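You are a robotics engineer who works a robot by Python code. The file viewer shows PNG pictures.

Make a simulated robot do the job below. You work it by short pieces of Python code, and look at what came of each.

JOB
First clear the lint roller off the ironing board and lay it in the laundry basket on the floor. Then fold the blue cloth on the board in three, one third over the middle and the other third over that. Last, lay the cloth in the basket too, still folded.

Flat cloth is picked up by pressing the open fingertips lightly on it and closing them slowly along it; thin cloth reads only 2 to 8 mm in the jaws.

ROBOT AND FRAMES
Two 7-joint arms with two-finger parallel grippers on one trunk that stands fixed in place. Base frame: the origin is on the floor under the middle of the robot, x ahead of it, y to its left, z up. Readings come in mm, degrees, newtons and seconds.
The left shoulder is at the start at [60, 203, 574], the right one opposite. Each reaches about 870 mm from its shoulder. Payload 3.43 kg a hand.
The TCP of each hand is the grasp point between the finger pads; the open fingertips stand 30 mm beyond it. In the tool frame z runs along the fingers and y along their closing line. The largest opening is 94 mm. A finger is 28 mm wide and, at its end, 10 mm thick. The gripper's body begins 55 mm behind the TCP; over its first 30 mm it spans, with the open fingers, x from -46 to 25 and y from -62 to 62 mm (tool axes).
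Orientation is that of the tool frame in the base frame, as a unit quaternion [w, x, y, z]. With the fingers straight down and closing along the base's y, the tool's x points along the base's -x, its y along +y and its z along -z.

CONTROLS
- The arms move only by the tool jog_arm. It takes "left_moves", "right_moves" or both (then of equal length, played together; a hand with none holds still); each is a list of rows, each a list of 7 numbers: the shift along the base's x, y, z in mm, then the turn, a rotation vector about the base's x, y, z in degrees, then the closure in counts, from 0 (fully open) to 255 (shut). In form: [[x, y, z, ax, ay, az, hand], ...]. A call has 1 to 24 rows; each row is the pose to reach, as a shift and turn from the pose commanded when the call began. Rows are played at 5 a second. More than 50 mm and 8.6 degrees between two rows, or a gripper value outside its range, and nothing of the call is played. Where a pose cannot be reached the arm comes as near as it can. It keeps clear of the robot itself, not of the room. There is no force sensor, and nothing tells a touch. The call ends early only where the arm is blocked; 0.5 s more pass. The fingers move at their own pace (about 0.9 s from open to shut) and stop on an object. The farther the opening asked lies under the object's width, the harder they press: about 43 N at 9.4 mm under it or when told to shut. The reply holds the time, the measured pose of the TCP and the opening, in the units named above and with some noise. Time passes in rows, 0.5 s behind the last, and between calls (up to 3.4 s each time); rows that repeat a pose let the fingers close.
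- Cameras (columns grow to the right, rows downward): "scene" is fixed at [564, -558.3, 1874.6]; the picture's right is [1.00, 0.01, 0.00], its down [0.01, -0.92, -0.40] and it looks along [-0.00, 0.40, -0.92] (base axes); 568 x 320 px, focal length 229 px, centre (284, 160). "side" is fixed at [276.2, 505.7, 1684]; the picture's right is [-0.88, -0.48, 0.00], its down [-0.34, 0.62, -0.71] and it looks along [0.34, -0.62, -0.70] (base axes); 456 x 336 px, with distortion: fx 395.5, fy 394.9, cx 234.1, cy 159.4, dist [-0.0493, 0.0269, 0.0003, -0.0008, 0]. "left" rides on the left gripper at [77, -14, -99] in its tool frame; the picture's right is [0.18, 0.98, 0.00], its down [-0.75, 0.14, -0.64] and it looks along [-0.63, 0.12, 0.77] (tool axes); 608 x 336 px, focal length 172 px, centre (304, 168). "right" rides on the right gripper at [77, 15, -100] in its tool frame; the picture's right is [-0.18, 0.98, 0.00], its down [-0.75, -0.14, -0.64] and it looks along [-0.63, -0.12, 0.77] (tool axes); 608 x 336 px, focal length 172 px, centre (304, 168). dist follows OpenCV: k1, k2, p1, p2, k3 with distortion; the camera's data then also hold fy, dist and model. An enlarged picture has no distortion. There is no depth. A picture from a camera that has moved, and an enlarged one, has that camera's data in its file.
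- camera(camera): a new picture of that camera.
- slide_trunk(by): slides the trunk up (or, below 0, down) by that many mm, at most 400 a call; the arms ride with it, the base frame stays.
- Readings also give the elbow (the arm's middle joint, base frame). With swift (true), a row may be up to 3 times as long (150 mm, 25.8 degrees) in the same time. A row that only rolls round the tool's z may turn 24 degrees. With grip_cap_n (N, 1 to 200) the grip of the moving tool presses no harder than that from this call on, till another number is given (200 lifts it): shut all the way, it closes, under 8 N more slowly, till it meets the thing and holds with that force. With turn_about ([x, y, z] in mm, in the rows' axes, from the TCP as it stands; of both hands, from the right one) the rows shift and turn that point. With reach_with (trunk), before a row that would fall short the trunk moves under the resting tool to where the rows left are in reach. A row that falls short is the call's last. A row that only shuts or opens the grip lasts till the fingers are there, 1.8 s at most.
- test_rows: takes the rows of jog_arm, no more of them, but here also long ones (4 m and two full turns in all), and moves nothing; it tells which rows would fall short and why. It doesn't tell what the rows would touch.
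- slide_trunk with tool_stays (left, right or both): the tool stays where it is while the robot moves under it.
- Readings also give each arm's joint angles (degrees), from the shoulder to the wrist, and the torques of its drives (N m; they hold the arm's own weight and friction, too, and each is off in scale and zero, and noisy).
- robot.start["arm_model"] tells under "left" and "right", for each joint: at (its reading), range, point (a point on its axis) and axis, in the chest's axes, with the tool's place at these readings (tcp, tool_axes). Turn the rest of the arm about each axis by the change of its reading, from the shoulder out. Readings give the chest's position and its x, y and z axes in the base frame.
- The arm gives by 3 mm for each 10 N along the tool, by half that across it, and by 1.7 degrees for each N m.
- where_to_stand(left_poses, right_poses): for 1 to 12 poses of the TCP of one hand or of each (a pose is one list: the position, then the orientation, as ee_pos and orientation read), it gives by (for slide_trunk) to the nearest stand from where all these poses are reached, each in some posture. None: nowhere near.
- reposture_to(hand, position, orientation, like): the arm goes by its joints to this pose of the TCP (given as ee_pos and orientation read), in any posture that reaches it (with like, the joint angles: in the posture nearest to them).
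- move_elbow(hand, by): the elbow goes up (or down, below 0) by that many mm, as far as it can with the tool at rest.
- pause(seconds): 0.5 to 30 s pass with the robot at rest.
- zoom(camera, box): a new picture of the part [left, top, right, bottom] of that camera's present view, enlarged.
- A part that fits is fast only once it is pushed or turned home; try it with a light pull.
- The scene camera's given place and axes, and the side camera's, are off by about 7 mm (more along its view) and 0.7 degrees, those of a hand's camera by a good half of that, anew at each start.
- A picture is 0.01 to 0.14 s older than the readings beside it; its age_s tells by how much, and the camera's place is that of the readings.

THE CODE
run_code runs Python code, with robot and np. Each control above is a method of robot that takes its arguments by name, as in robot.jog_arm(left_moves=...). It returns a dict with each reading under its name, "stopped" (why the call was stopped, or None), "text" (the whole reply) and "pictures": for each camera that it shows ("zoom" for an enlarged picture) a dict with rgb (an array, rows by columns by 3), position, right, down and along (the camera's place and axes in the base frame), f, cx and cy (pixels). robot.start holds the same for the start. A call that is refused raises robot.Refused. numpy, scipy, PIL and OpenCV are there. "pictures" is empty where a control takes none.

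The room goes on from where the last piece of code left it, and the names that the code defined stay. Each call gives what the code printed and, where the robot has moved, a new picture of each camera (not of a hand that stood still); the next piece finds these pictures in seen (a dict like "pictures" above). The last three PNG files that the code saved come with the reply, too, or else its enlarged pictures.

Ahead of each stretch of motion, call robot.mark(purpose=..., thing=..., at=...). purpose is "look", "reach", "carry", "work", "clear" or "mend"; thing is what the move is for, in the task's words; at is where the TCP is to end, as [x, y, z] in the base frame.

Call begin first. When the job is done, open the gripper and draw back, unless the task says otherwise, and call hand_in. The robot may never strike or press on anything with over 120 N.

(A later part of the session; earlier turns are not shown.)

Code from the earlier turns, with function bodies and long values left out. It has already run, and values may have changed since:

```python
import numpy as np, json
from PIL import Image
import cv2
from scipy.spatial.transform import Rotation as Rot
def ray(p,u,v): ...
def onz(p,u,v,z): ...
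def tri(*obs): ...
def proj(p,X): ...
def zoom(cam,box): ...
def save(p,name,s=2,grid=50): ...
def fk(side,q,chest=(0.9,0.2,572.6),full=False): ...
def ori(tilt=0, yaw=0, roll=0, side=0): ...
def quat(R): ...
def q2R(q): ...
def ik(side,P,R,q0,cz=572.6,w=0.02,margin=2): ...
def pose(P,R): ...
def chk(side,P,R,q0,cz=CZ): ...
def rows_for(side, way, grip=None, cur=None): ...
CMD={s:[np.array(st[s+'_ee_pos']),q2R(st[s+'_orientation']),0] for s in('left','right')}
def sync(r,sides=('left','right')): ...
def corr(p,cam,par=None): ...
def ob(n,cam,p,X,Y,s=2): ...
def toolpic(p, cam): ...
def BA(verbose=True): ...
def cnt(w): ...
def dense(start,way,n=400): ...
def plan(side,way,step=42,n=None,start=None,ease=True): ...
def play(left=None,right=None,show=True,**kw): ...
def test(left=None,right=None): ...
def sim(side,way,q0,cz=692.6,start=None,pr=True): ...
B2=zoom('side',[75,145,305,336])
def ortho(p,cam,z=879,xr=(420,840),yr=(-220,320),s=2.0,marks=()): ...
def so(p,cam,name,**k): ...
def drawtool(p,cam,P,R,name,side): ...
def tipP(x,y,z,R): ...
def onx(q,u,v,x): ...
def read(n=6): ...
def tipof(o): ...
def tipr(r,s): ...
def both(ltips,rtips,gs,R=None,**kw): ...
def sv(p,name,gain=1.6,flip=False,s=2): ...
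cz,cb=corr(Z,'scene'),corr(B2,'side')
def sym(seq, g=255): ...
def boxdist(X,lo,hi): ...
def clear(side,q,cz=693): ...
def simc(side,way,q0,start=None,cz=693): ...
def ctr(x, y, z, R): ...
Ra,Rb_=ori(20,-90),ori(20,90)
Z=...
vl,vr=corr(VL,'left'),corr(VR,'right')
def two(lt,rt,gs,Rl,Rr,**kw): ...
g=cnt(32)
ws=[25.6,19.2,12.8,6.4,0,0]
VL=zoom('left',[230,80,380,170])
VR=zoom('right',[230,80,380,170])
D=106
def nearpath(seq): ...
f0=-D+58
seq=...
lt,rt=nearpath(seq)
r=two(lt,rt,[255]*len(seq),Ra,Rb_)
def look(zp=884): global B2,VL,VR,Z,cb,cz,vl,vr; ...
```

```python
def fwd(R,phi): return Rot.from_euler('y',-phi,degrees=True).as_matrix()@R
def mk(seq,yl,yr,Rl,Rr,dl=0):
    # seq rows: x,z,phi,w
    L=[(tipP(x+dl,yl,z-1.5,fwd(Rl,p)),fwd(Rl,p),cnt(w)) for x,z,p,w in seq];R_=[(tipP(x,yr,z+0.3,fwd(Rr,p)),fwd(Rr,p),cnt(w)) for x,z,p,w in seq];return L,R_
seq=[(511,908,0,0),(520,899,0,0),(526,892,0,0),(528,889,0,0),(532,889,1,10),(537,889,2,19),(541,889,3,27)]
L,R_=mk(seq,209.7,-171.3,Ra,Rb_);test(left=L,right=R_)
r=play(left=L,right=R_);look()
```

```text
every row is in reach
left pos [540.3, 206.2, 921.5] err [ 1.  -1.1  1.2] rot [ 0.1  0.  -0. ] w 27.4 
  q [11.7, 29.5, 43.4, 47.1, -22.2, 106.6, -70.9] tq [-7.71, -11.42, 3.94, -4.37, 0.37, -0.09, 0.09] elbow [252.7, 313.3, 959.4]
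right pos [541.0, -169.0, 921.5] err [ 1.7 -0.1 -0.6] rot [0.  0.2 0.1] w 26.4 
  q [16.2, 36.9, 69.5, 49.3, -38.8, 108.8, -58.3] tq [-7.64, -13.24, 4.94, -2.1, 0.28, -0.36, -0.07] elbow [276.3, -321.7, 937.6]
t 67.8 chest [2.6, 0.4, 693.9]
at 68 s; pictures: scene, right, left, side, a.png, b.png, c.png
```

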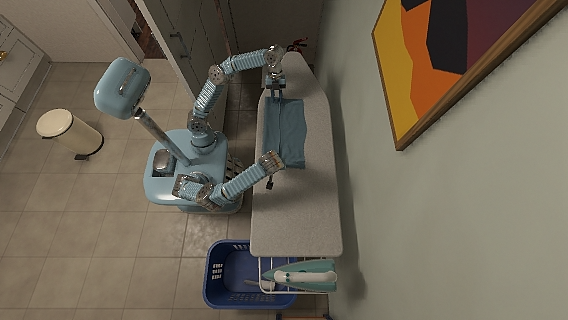

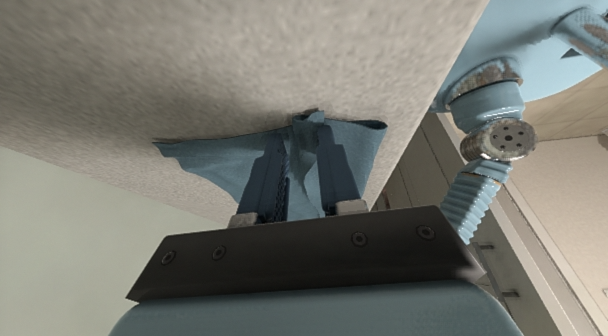

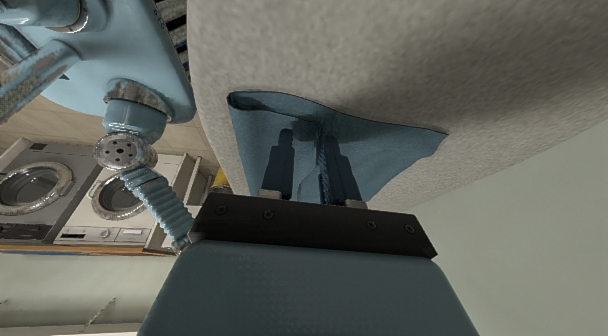

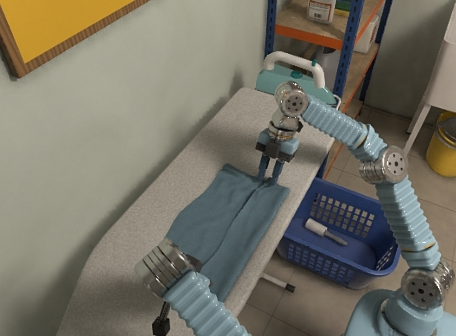

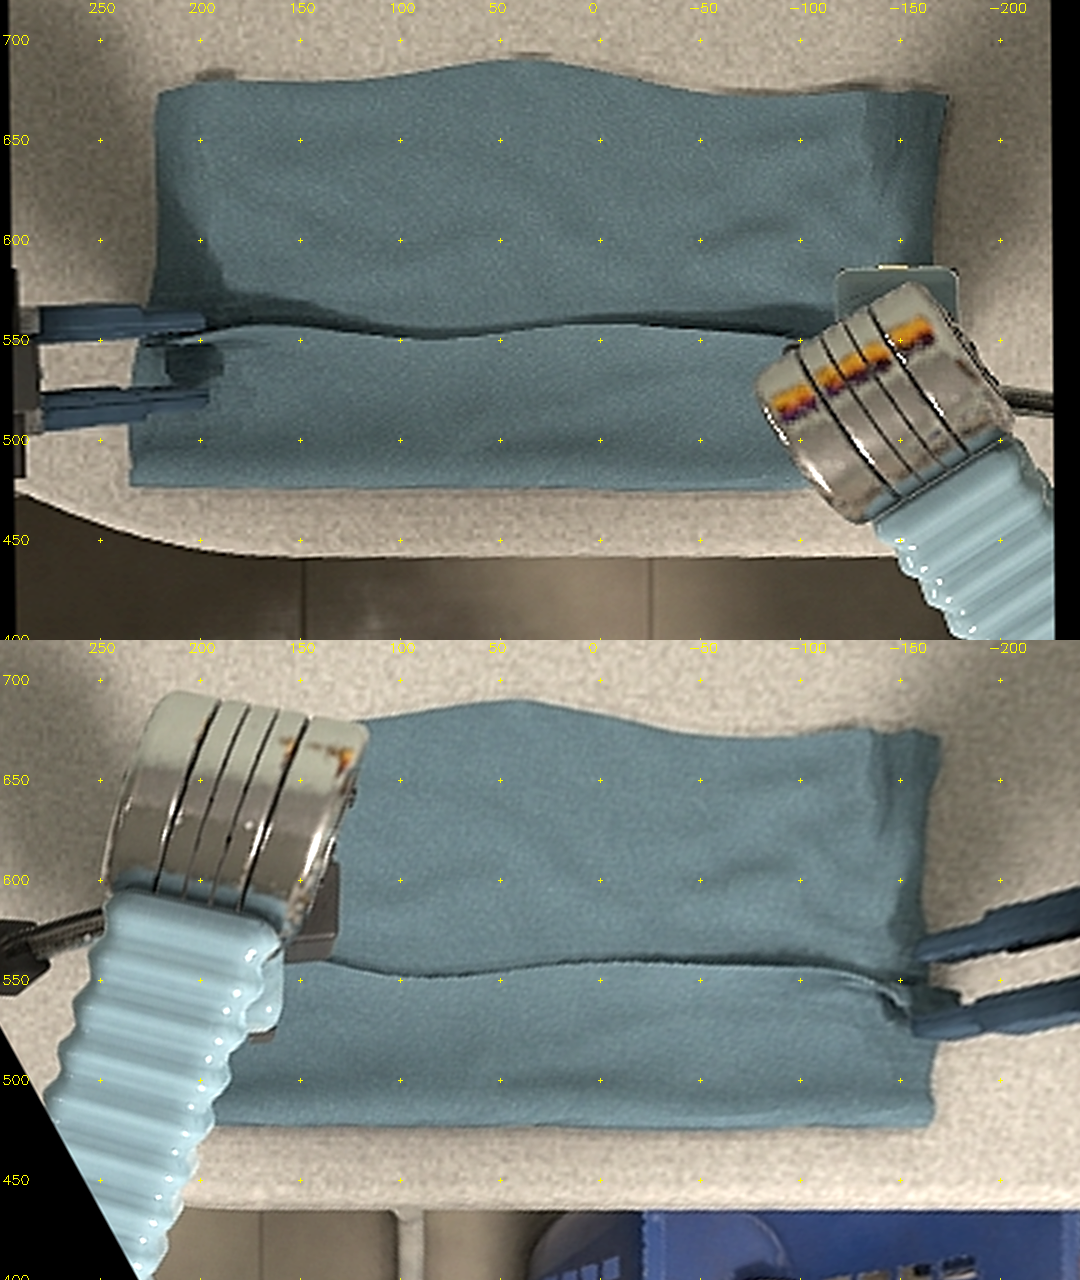

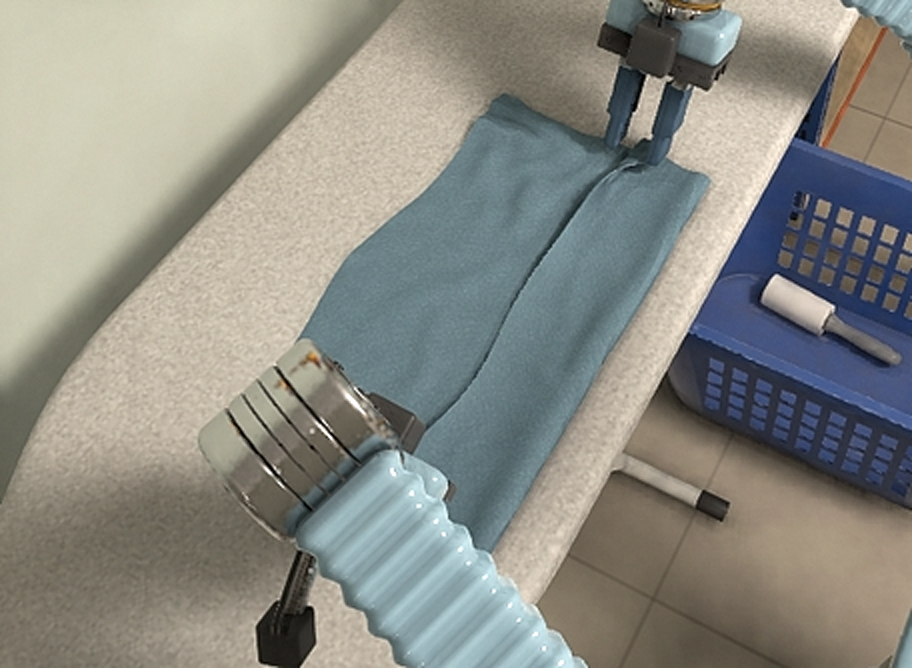

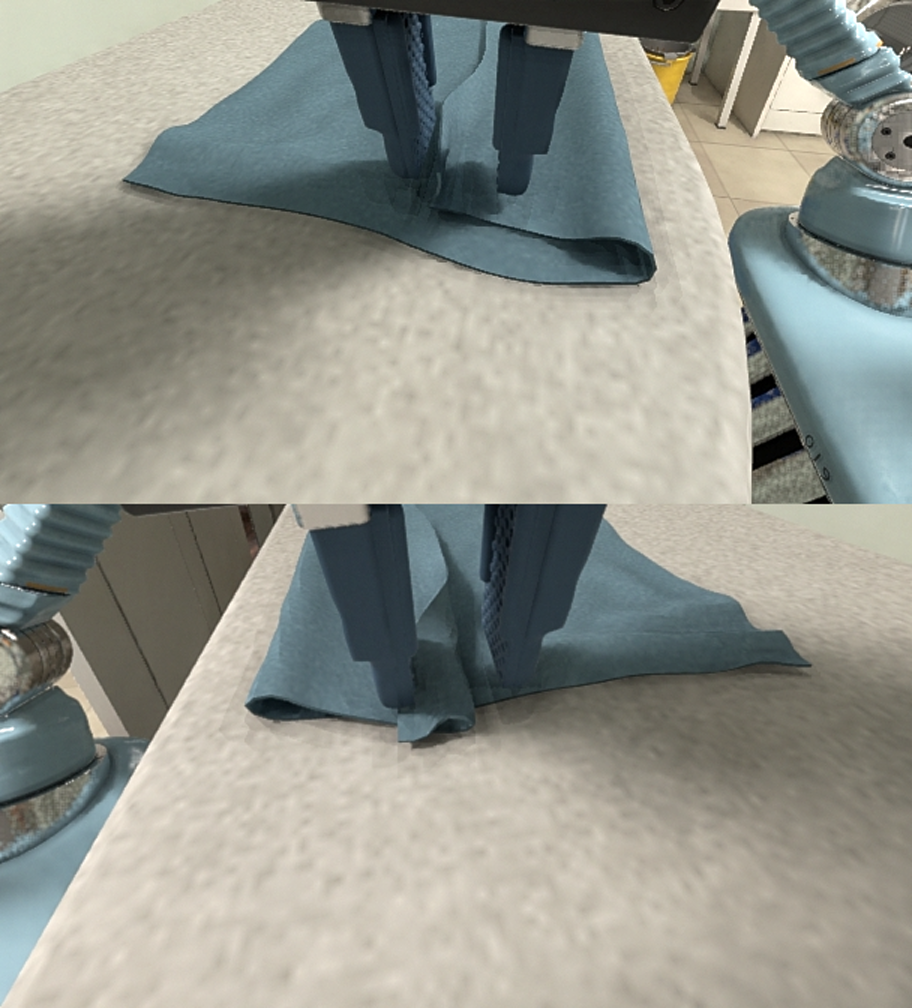

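```python
seq=[(548,886.5,5,27),(558,886,8,27),(569,886,11,27),(580,886.5,14,27),(590,893,18,27),(600,908,23,27)]
L,R_=mk(seq,209.7,-170,Ra,Rb_);test(left=L,right=R_)
robot.mark(purpose='work',thing='blue cloth',at=R_[-1][0].tolist())
r=play(left=L,right=R_);look()
```

```text
every row is in reach
left pos [589.9, 208.0, 939.0] err [2.7 0.7 2.3] rot [-0.1 -0.  -0.2] w 27.4 
  q [14.9, 25.9, 44.7, 52.7, -24.9, 86.5, -77.9] tq [-7.04, -11.45, 4.31, -5.02, 0.34, -0.44, 0.1] elbow [232.7, 321.4, 969.0]
right pos [588.6, -168.0, 937.1] err [ 1.4 -0.4 -1.4] rot [-0.1  0.4  0.3] w 26.4 
  q [20.3, 34.9, 72.7, 54.7, -46.4, 91.1, -64.7] tq [-8.1, -13.28, 5.48, -2.75, 0.0, -0.52, -0.12] elbow [265.6, -333.8, 939.6]
t 69.5 chest [2.7, 0.3, 693.6]
at 70 s; pictures: scene, right, left, side, a.png, b.png, c.png
```

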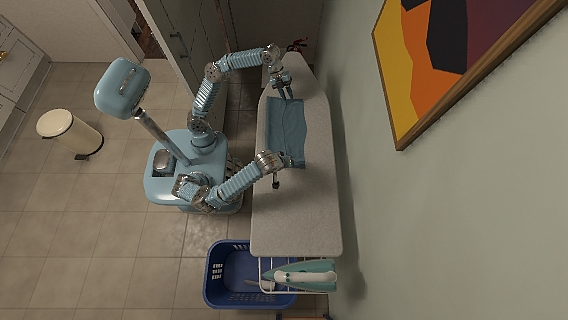

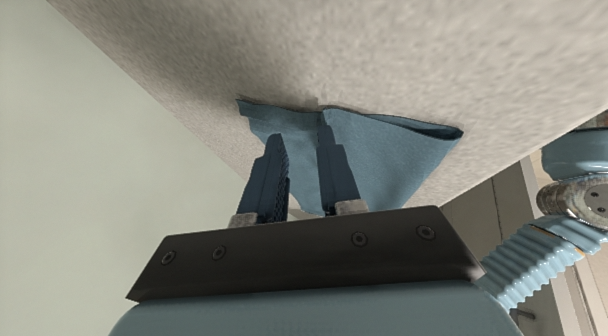

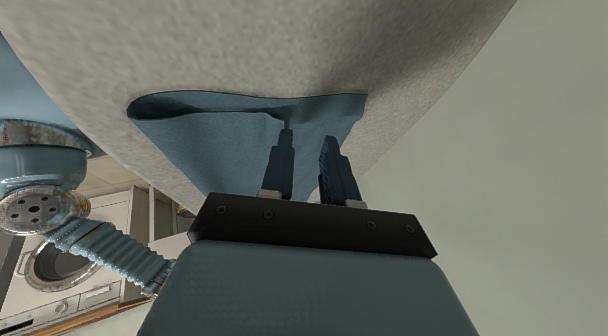

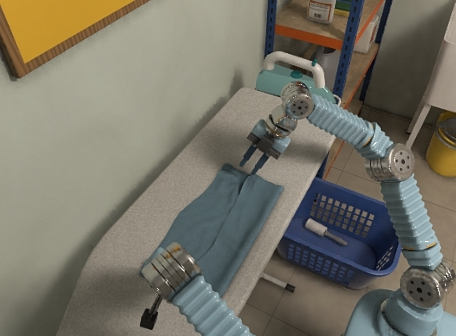

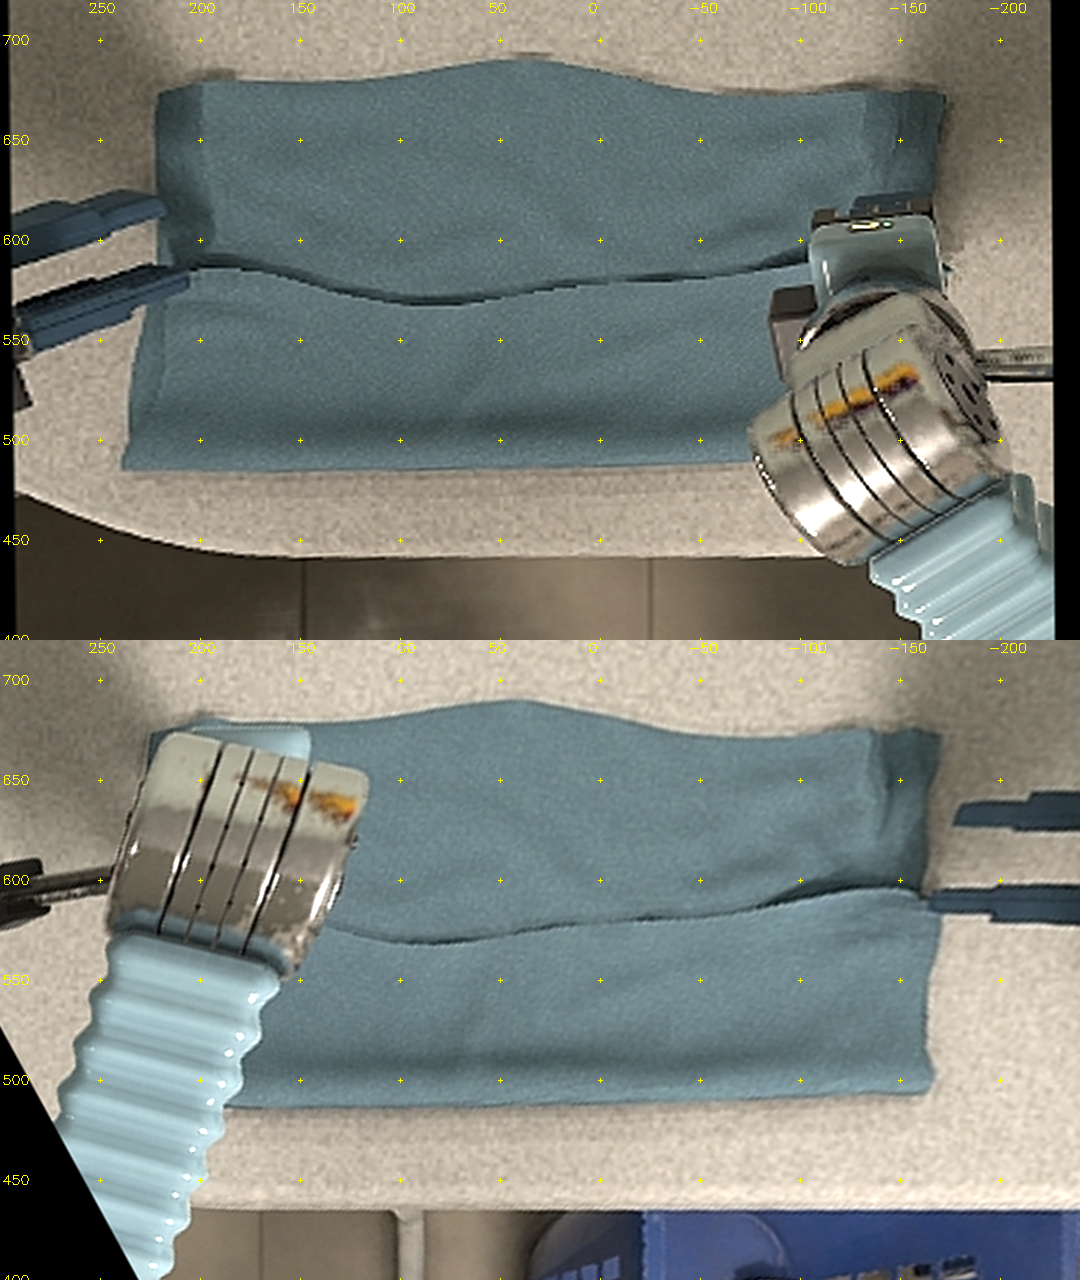

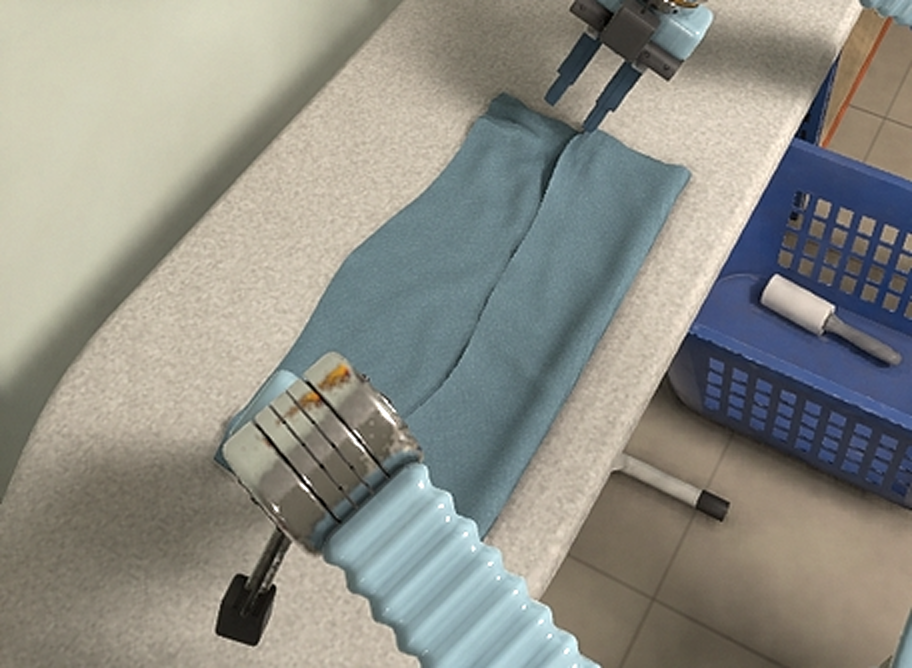

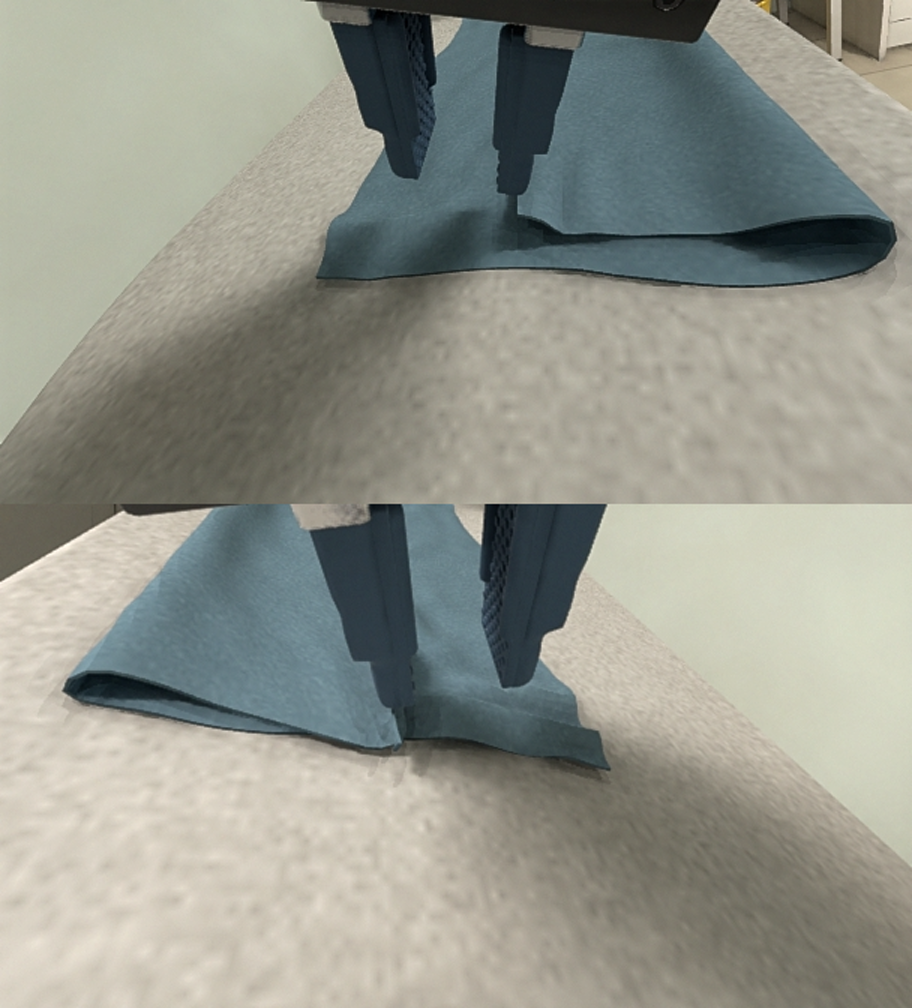

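```python
YW,TI_=62,47
Rl2,Rr2=ori(TI_,-YW),ori(TI_,YW)
pts=[(-4,0,902),(0,0,878),(-13,0,878),(-25,0,915),(-60,0,935),(-100,0,915),(-118,0,892),(-160,0,890)]
wl=[(tipP(657+dx,204+dy,z,Rl2),Rl2,cnt(30)) for dx,dy,z in pts];wr=[(tipP(654+dx,-153+dy,z,Rr2),Rr2,cnt(30)) for dx,dy,z in pts]
t=robot.test_rows(left_moves=rows_for('left',wl),right_moves=rows_for('right',wr))['text'];print(t)
for s,w in(('left',wl),('right',wr)):
    o=simc(s,w,r[s+'_joint angles'])
print(np.degrees(Rot.from_matrix(Rr2@CMD['right'][1].T).magnitude()))
```

```text
every row is in reach
left min clearance forearm/elbow/camera [70 65 27] at [5 4 5] of 11 end q [ 47.   2.  47.  86.  21.  73. -69.]
right min clearance forearm/elbow/camera [42 39 27] at [5 5 5] of 11 end q [ 66.  30. 105.  89. -23.  68. -30.]
41.28281278988902
at 70 s; pictures: scene, side
```

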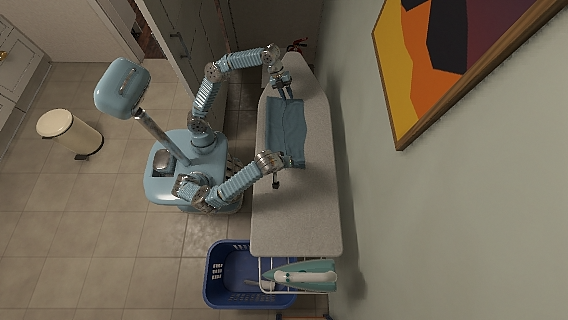

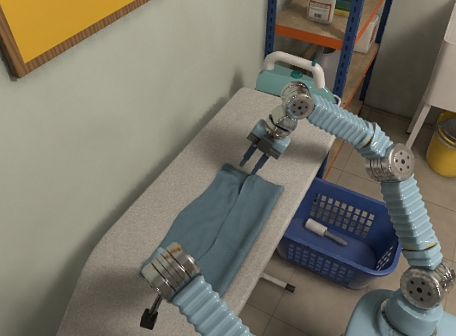

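```python
robot.mark(purpose='reach',thing='blue cloth',at=wr[1][0].tolist())
r=play(left=plan('left',wl[:1],n=7),right=plan('right',wr[:1],n=7));r7=r
print(clear('right',r['right_joint angles']),clear('left',r['left_joint angles']))
VL=zoom('left',[190,40,420,170]);VR=zoom('right',[190,40,420,170]);save(VL,'b.png');save(VR,'c.png')
Z=zoom('scene',[235,88,355,180]);B2=zoom('side',[100,135,325,336]);k=dict(z=880,xr=(400,720),yr=(-240,300));Image.fromarray(np.vstack([ortho(Z,'scene',**k),ortho(B2,'side',**k)])).save('a.png')
```

```text
left pos [647.7, 216.7, 933.9] err [0.7 1.5 1.6] rot [-0.1  0.2 -0. ] w 29.9 
  q [13.0, 40.7, 43.8, 29.1, -11.6, 91.0, -52.5] tq [-8.75, -13.64, 3.77, -3.71, 0.61, -0.44, -0.01] elbow [306.3, 316.1, 914.4]
right pos [643.3, -163.8, 932.4] err [-0.7  0.4  0.1] rot [-0.1  0.   0.1] w 29.9 
  q [19.0, 43.9, 71.7, 41.1, -34.2, 85.3, -40.2] tq [-8.89, -15.15, 5.13, -1.55, 0.45, -0.75, -0.11] elbow [301.3, -328.8, 901.4]
t 71.6 chest [2.9, 0.3, 693.6]
(53, 49, 52) (69, 63, 54)
at 72 s; pictures: scene, right, left, side, b.png, c.png, a.png
```

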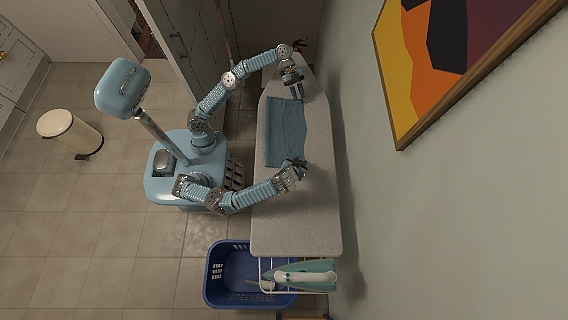

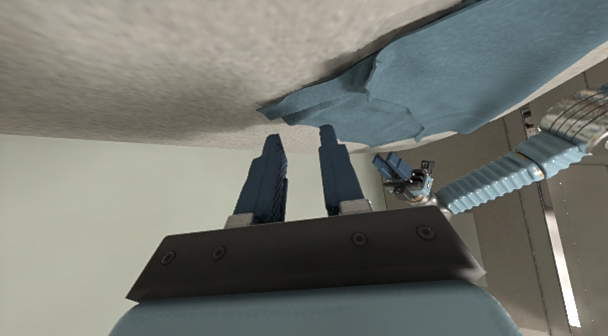

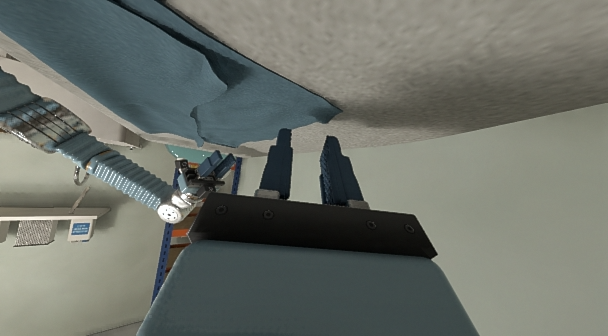

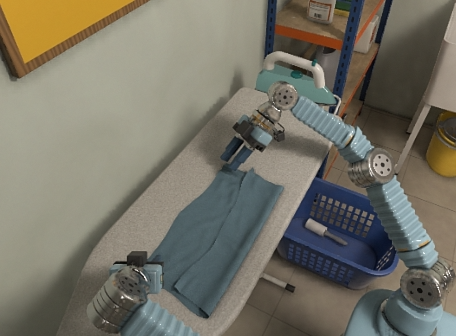

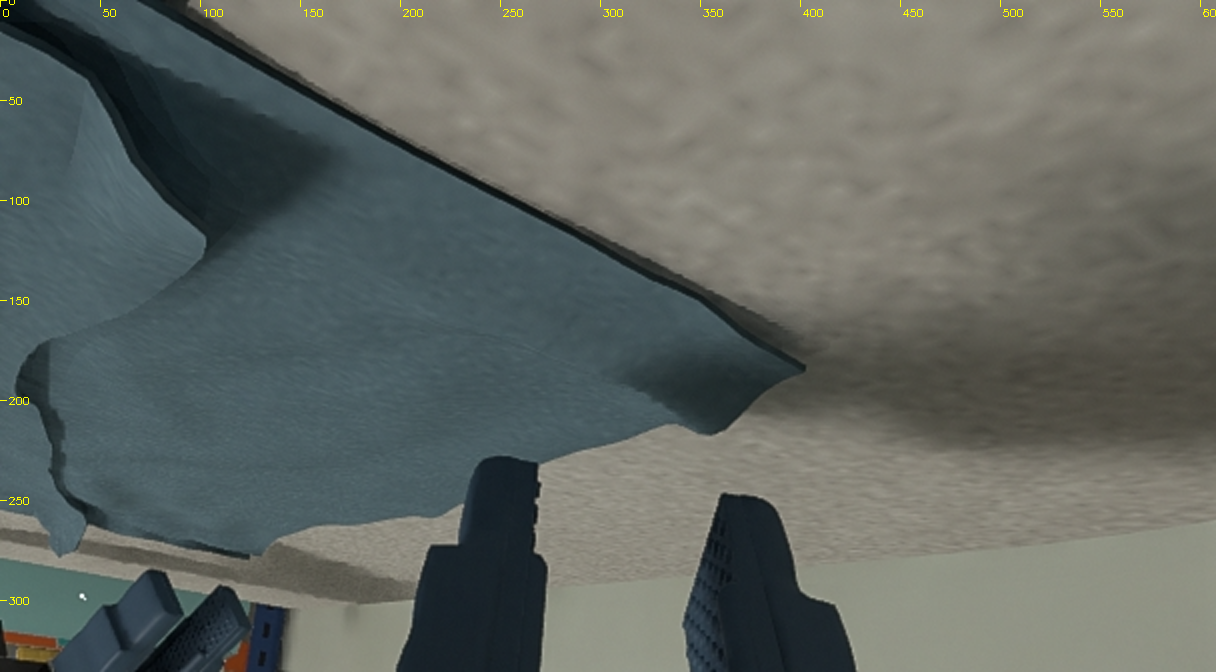

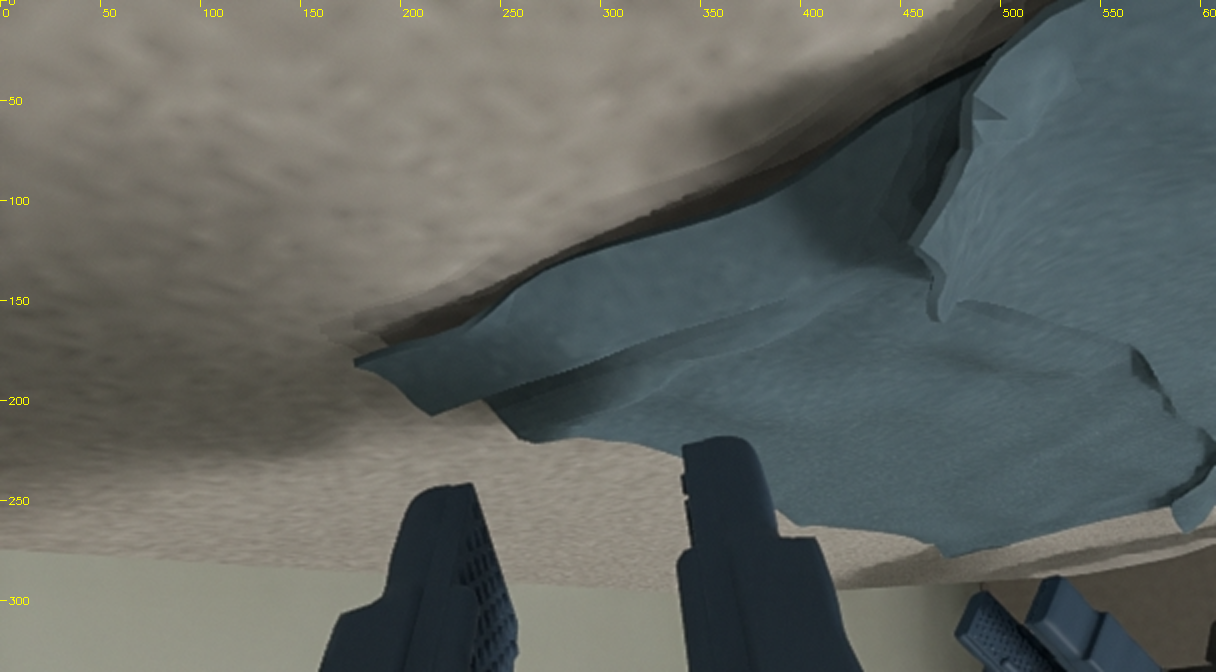

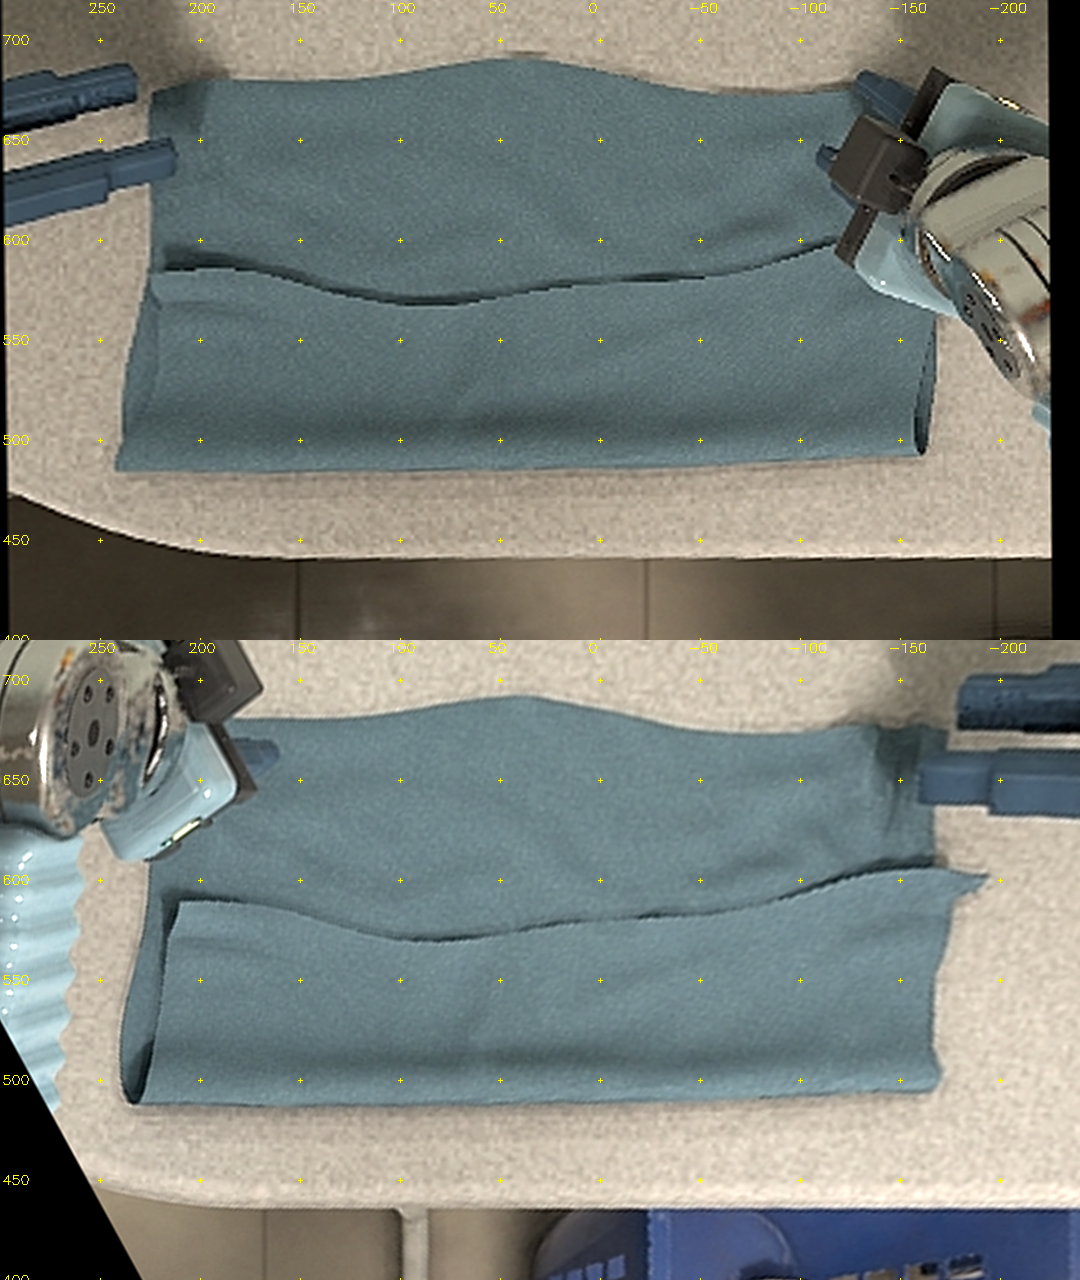

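```python
vl,vr=corr(VL,'left'),corr(VR,'right')
print(onz(vl,805/2,368/2,883),onz(vr,354/2,362/2,884))
lc=np.array([655.5,203.]);rc=np.array([654.5,-153.5])
robot.mark(purpose='reach',thing='blue cloth',at=tipP(641,-150,879,Rr2).tolist())
lt=[(*lc,z) for z in(891,883,878.5,876.7)];rt=[(*rc,z) for z in(892,884,880,878)];gs=[cnt(30)]*4
r=two(lt,rt,gs,Rl2,Rr2);print(tipr(r,'left'),tipr(r,'right'))
dl=np.array(r['left_ee_pos'])[2]-CMD['left'][0][2];dr=np.array(r['right_ee_pos'])[2]-CMD['right'][0][2]
if dl>3 and dr>2:
    ws=[23.5,17,10.5,4,0]
    # the inner finger keeps its x; in y the hands give half of its travel
    lt=[(lc[0]-min(27,30-w)/2*.883,lc[1]-min(27,30-w)/2*.25,876.7) for w in ws];rt=[(rc[0]-min(27,30-w)/2*.883,rc[1]+min(27,30-w)/2*.25,878) for w in ws]
    r=two(lt,rt,[cnt(w) for w in ws],Rl2,Rr2);print(lt[-1],rt[-1])
    VL=zoom('left',[230,80,380,170]);VR=zoom('right',[230,80,380,170]);sv(VL,'b.png',flip=True);sv(VR,'c.png',flip=True)
```

```text
[671.4 223.8 883. ] [ 670.4 -174.8  884. ]
left pos [649.9, 214.4, 912.6] err [0.4 0.2 5.6] rot [-0.3 -0.2 -0.2] w 29.9 
  q [18.4, 38.2, 45.0, 40.1, -9.3, 83.5, -53.7] tq [-5.93, -9.92, 2.46, -3.06, -0.15, 0.24, 0.04] elbow [289.7, 335.8, 915.9]
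right pos [648.0, -162.9, 910.5] err [-0.5  1.8  2.2] rot [ 0.4 -0.4  0. ] w 29.9 
  q [23.7, 45.2, 75.3, 47.4, -35.7, 81.2, -39.4] tq [-5.42, -11.77, 2.92, -0.86, -0.36, 1.08, 0.05] elbow [303.5, -346.4, 893.9]
t 72.8 chest [2.2, 0.4, 694.0]
[656.  203.  882.3] [ 654.2 -151.4  880.3]
left pos [639.0, 211.5, 911.2] err [1.4 0.6 4.2] rot [-0.3 -0.5  0. ] w 1.8 
  q [21.4, 34.9, 46.0, 46.8, -7.5, 80.1, -53.6] tq [-7.77, -9.74, 2.96, -1.96, 0.09, 1.09, 0.08] elbow [272.6, 346.7, 924.6]
right pos [637.7, -162.9, 910.8] err [ 1.1 -1.5  2.5] rot [ 0.3 -0.3 -0.3] w 1.7 
  q [26.5, 43.4, 76.2, 52.4, -34.6, 78.9, -37.6] tq [-7.88, -11.24, 3.33, -0.27, 0.12, 1.14, -0.04] elbow [293.4, -359.6, 899.0]
t 74.2 chest [2.4, 0.3, 693.7]
(np.float64(643.5795), np.float64(199.625), 876.7) (np.float64(642.5795), np.float64(-150.125), 878)
at 74 s; pictures: scene, right, left, side, b.png, c.png
```

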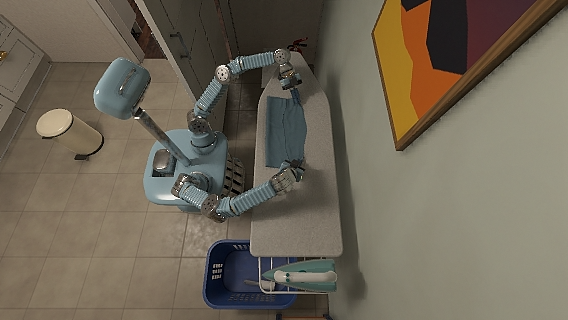

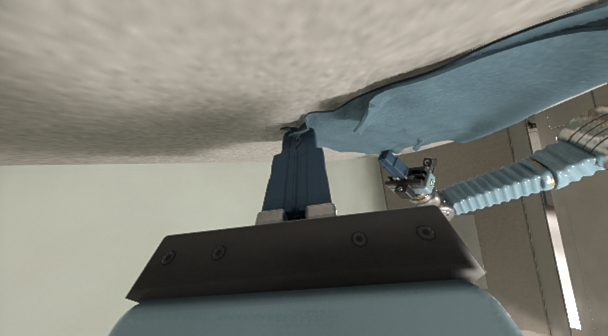

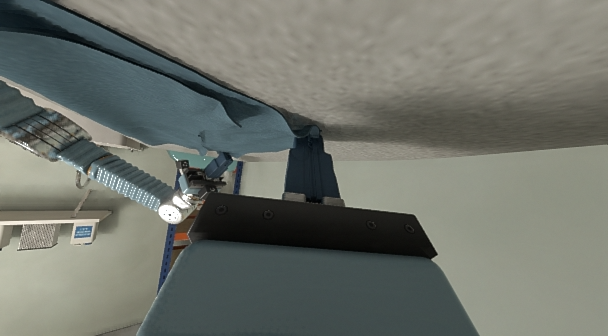

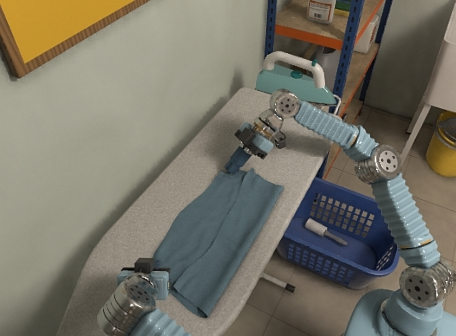

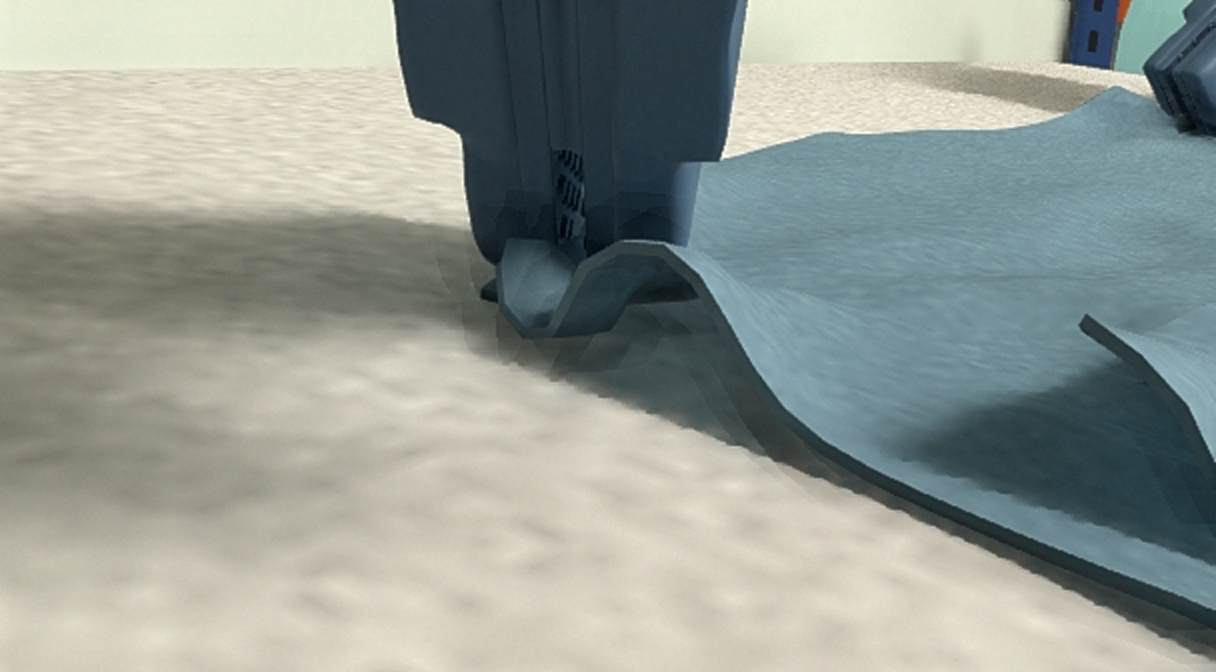

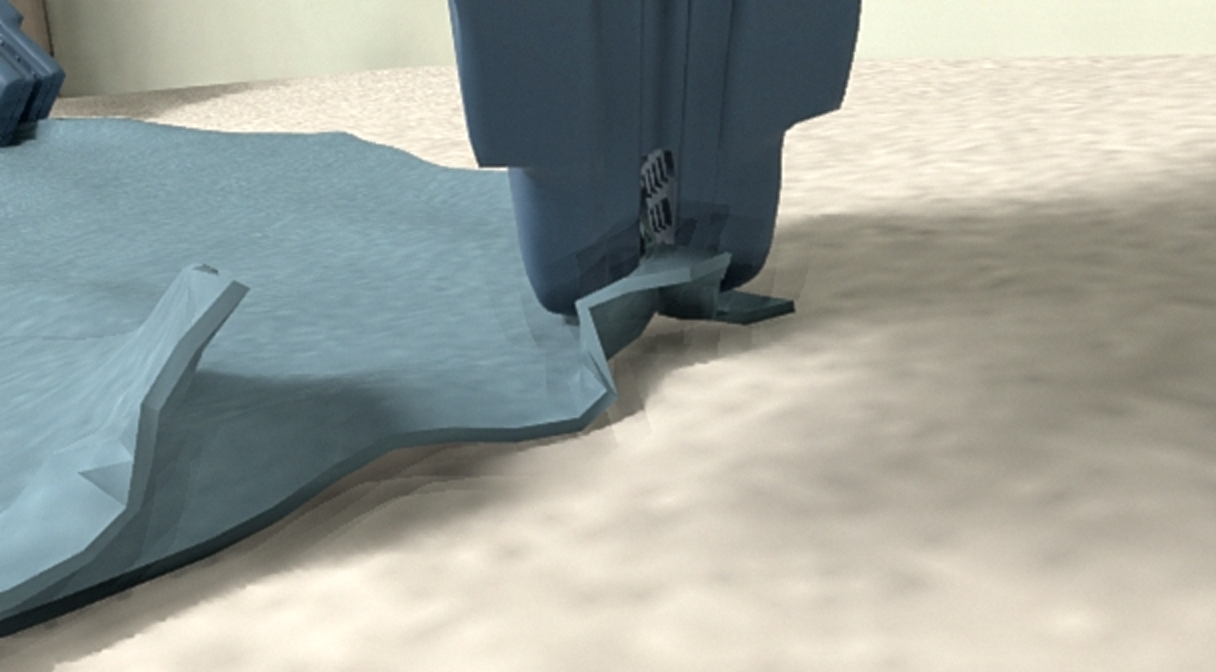

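```python
lc=np.array(lt[-1][:2]);rc=np.array(rt[-1][:2])
seq=[(-1,886,0),(-6,897,.5),(-15,909,1),(-28,919,1.5),(-44,925,2),(-60,925,2),(-74,919,2),(-83,911,2)]
lt=[(lc[0]+dx*1.05,lc[1]+s_,z-1.5) for dx,z,s_ in seq];rt=[(rc[0]+dx*.97,rc[1]-s_,z) for dx,z,s_ in seq]
robot.mark(purpose='work',thing='blue cloth',at=tipP(550,-152,892,Rr2).tolist())
r=two(lt,rt,[255]*len(seq),Rl2,Rr2);print(lt[-1],rt[-1]);look()
```

```text
left pos [551.3, 212.6, 942.7] err [ 0.8 -0.3  2.9] rot [-0.1  0.1 -0.3] w 1.8 
  q [35.0, 17.5, 49.9, 67.3, 4.6, 76.3, -55.6] tq [-5.87, -10.4, 4.67, -6.12, 0.6, -0.4, 0.01] elbow [179.7, 360.0, 977.3]
right pos [556.0, -162.7, 939.4] err [-0.1  0.7 -1.9] rot [ 0.1  0.2 -0.1] w 1.7 
  q [42.7, 32.7, 86.1, 70.3, -26.5, 74.9, -32.6] tq [-7.34, -11.62, 5.95, -3.47, 0.31, -0.66, -0.09] elbow [223.6, -394.9, 930.1]
t 76.3 chest [2.5, 0.3, 693.6]
(np.float64(556.4295000000001), np.float64(201.625), 909.5) (np.float64(562.0695000000001), np.float64(-152.125), 911)
at 76 s; pictures: scene, right, left, side, a.png, b.png, c.png
```

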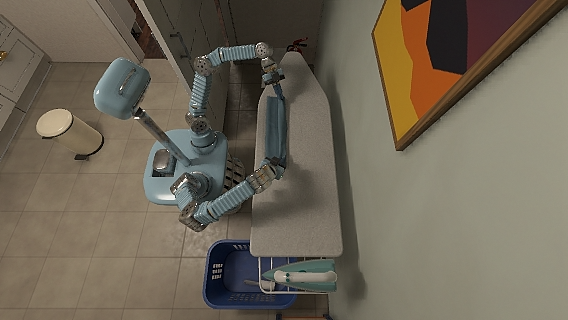

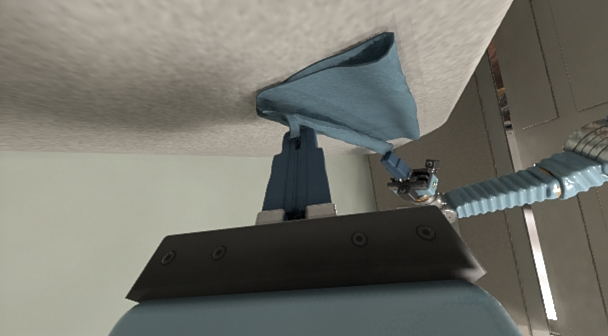

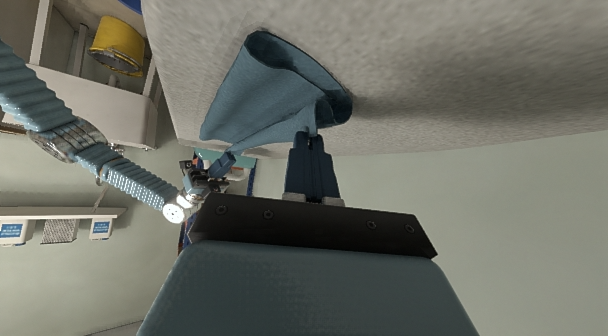

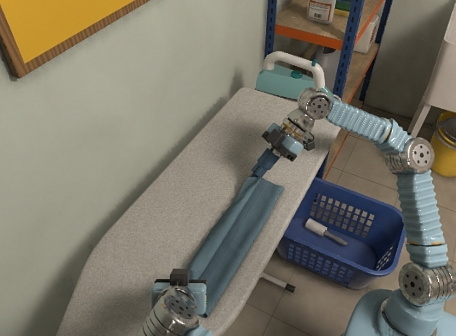

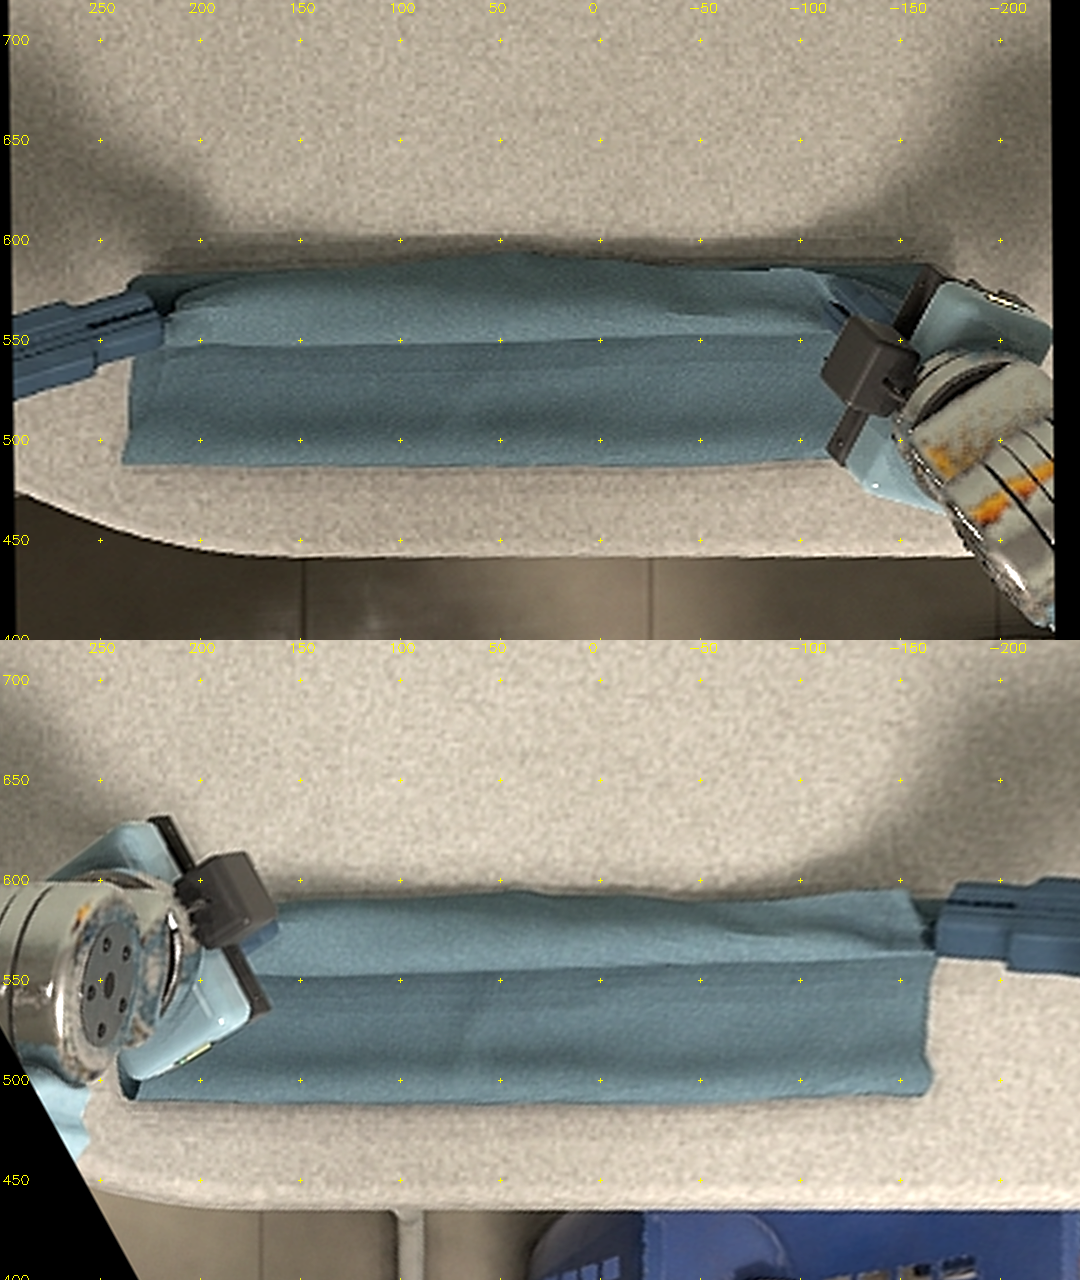

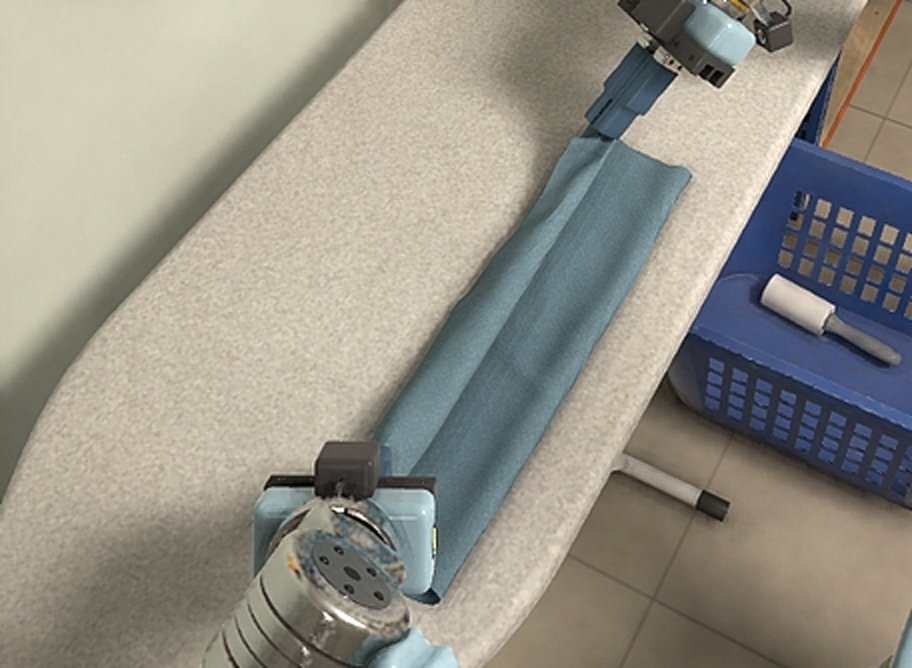

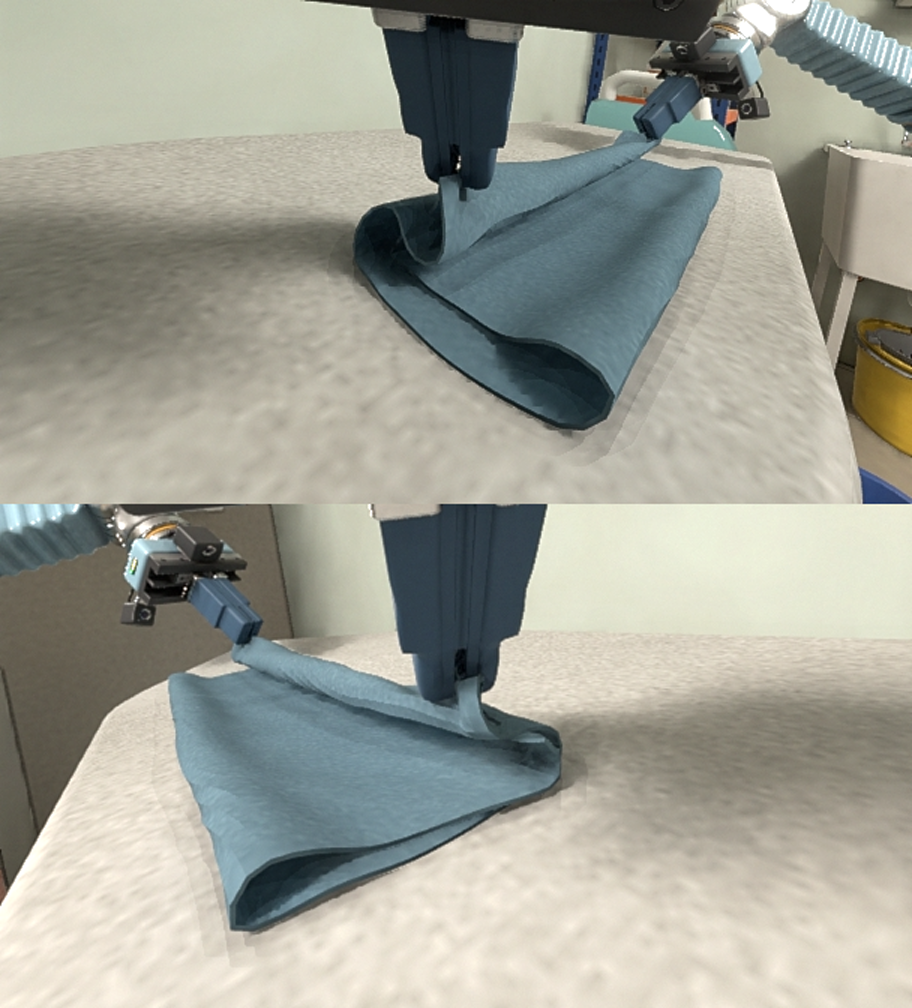

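```python
seq=[(-91,906,2.3),(-100,902,2.6),(-108,900,3),(-114,899,3)]
lt=[(lc[0]+dx*1.03,lc[1]+s_,z-2.5) for dx,z,s_ in seq];rt=[(rc[0]+dx*.95,rc[1]-s_,z+1) for dx,z,s_ in seq]
r=two(lt,rt,[255]*len(seq),Rl2,Rr2);print(lt[-1],rt[-1]);look()
```

```text
left pos [523.7, 213.1, 928.5] err [ 3.5 -0.8  1.7] rot [-0.1  0.1 -0.3] w 1.8 
  q [43.1, 10.0, 50.7, 77.7, 12.7, 73.1, -61.8] tq [-5.81, -8.5, 3.93, -6.91, 0.56, -0.19, 0.08] elbow [140.2, 352.1, 996.4]
right pos [528.3, -163.3, 929.0] err [-0.   1.1 -1.3] rot [ 0.1  0.2 -0.1] w 1.7 
  q [52.7, 29.8, 92.1, 79.4, -23.1, 70.7, -32.6] tq [-5.7, -11.14, 6.46, -3.48, 0.37, -0.68, -0.03] elbow [188.4, -411.6, 934.2]
t 81.2 chest [2.3, 0.3, 693.6]
(np.float64(526.1595000000001), np.float64(202.625), 896.5) (np.float64(534.2795000000001), np.float64(-153.125), 900)
at 81 s; pictures: scene, right, left, side, a.png, b.png, c.png
```

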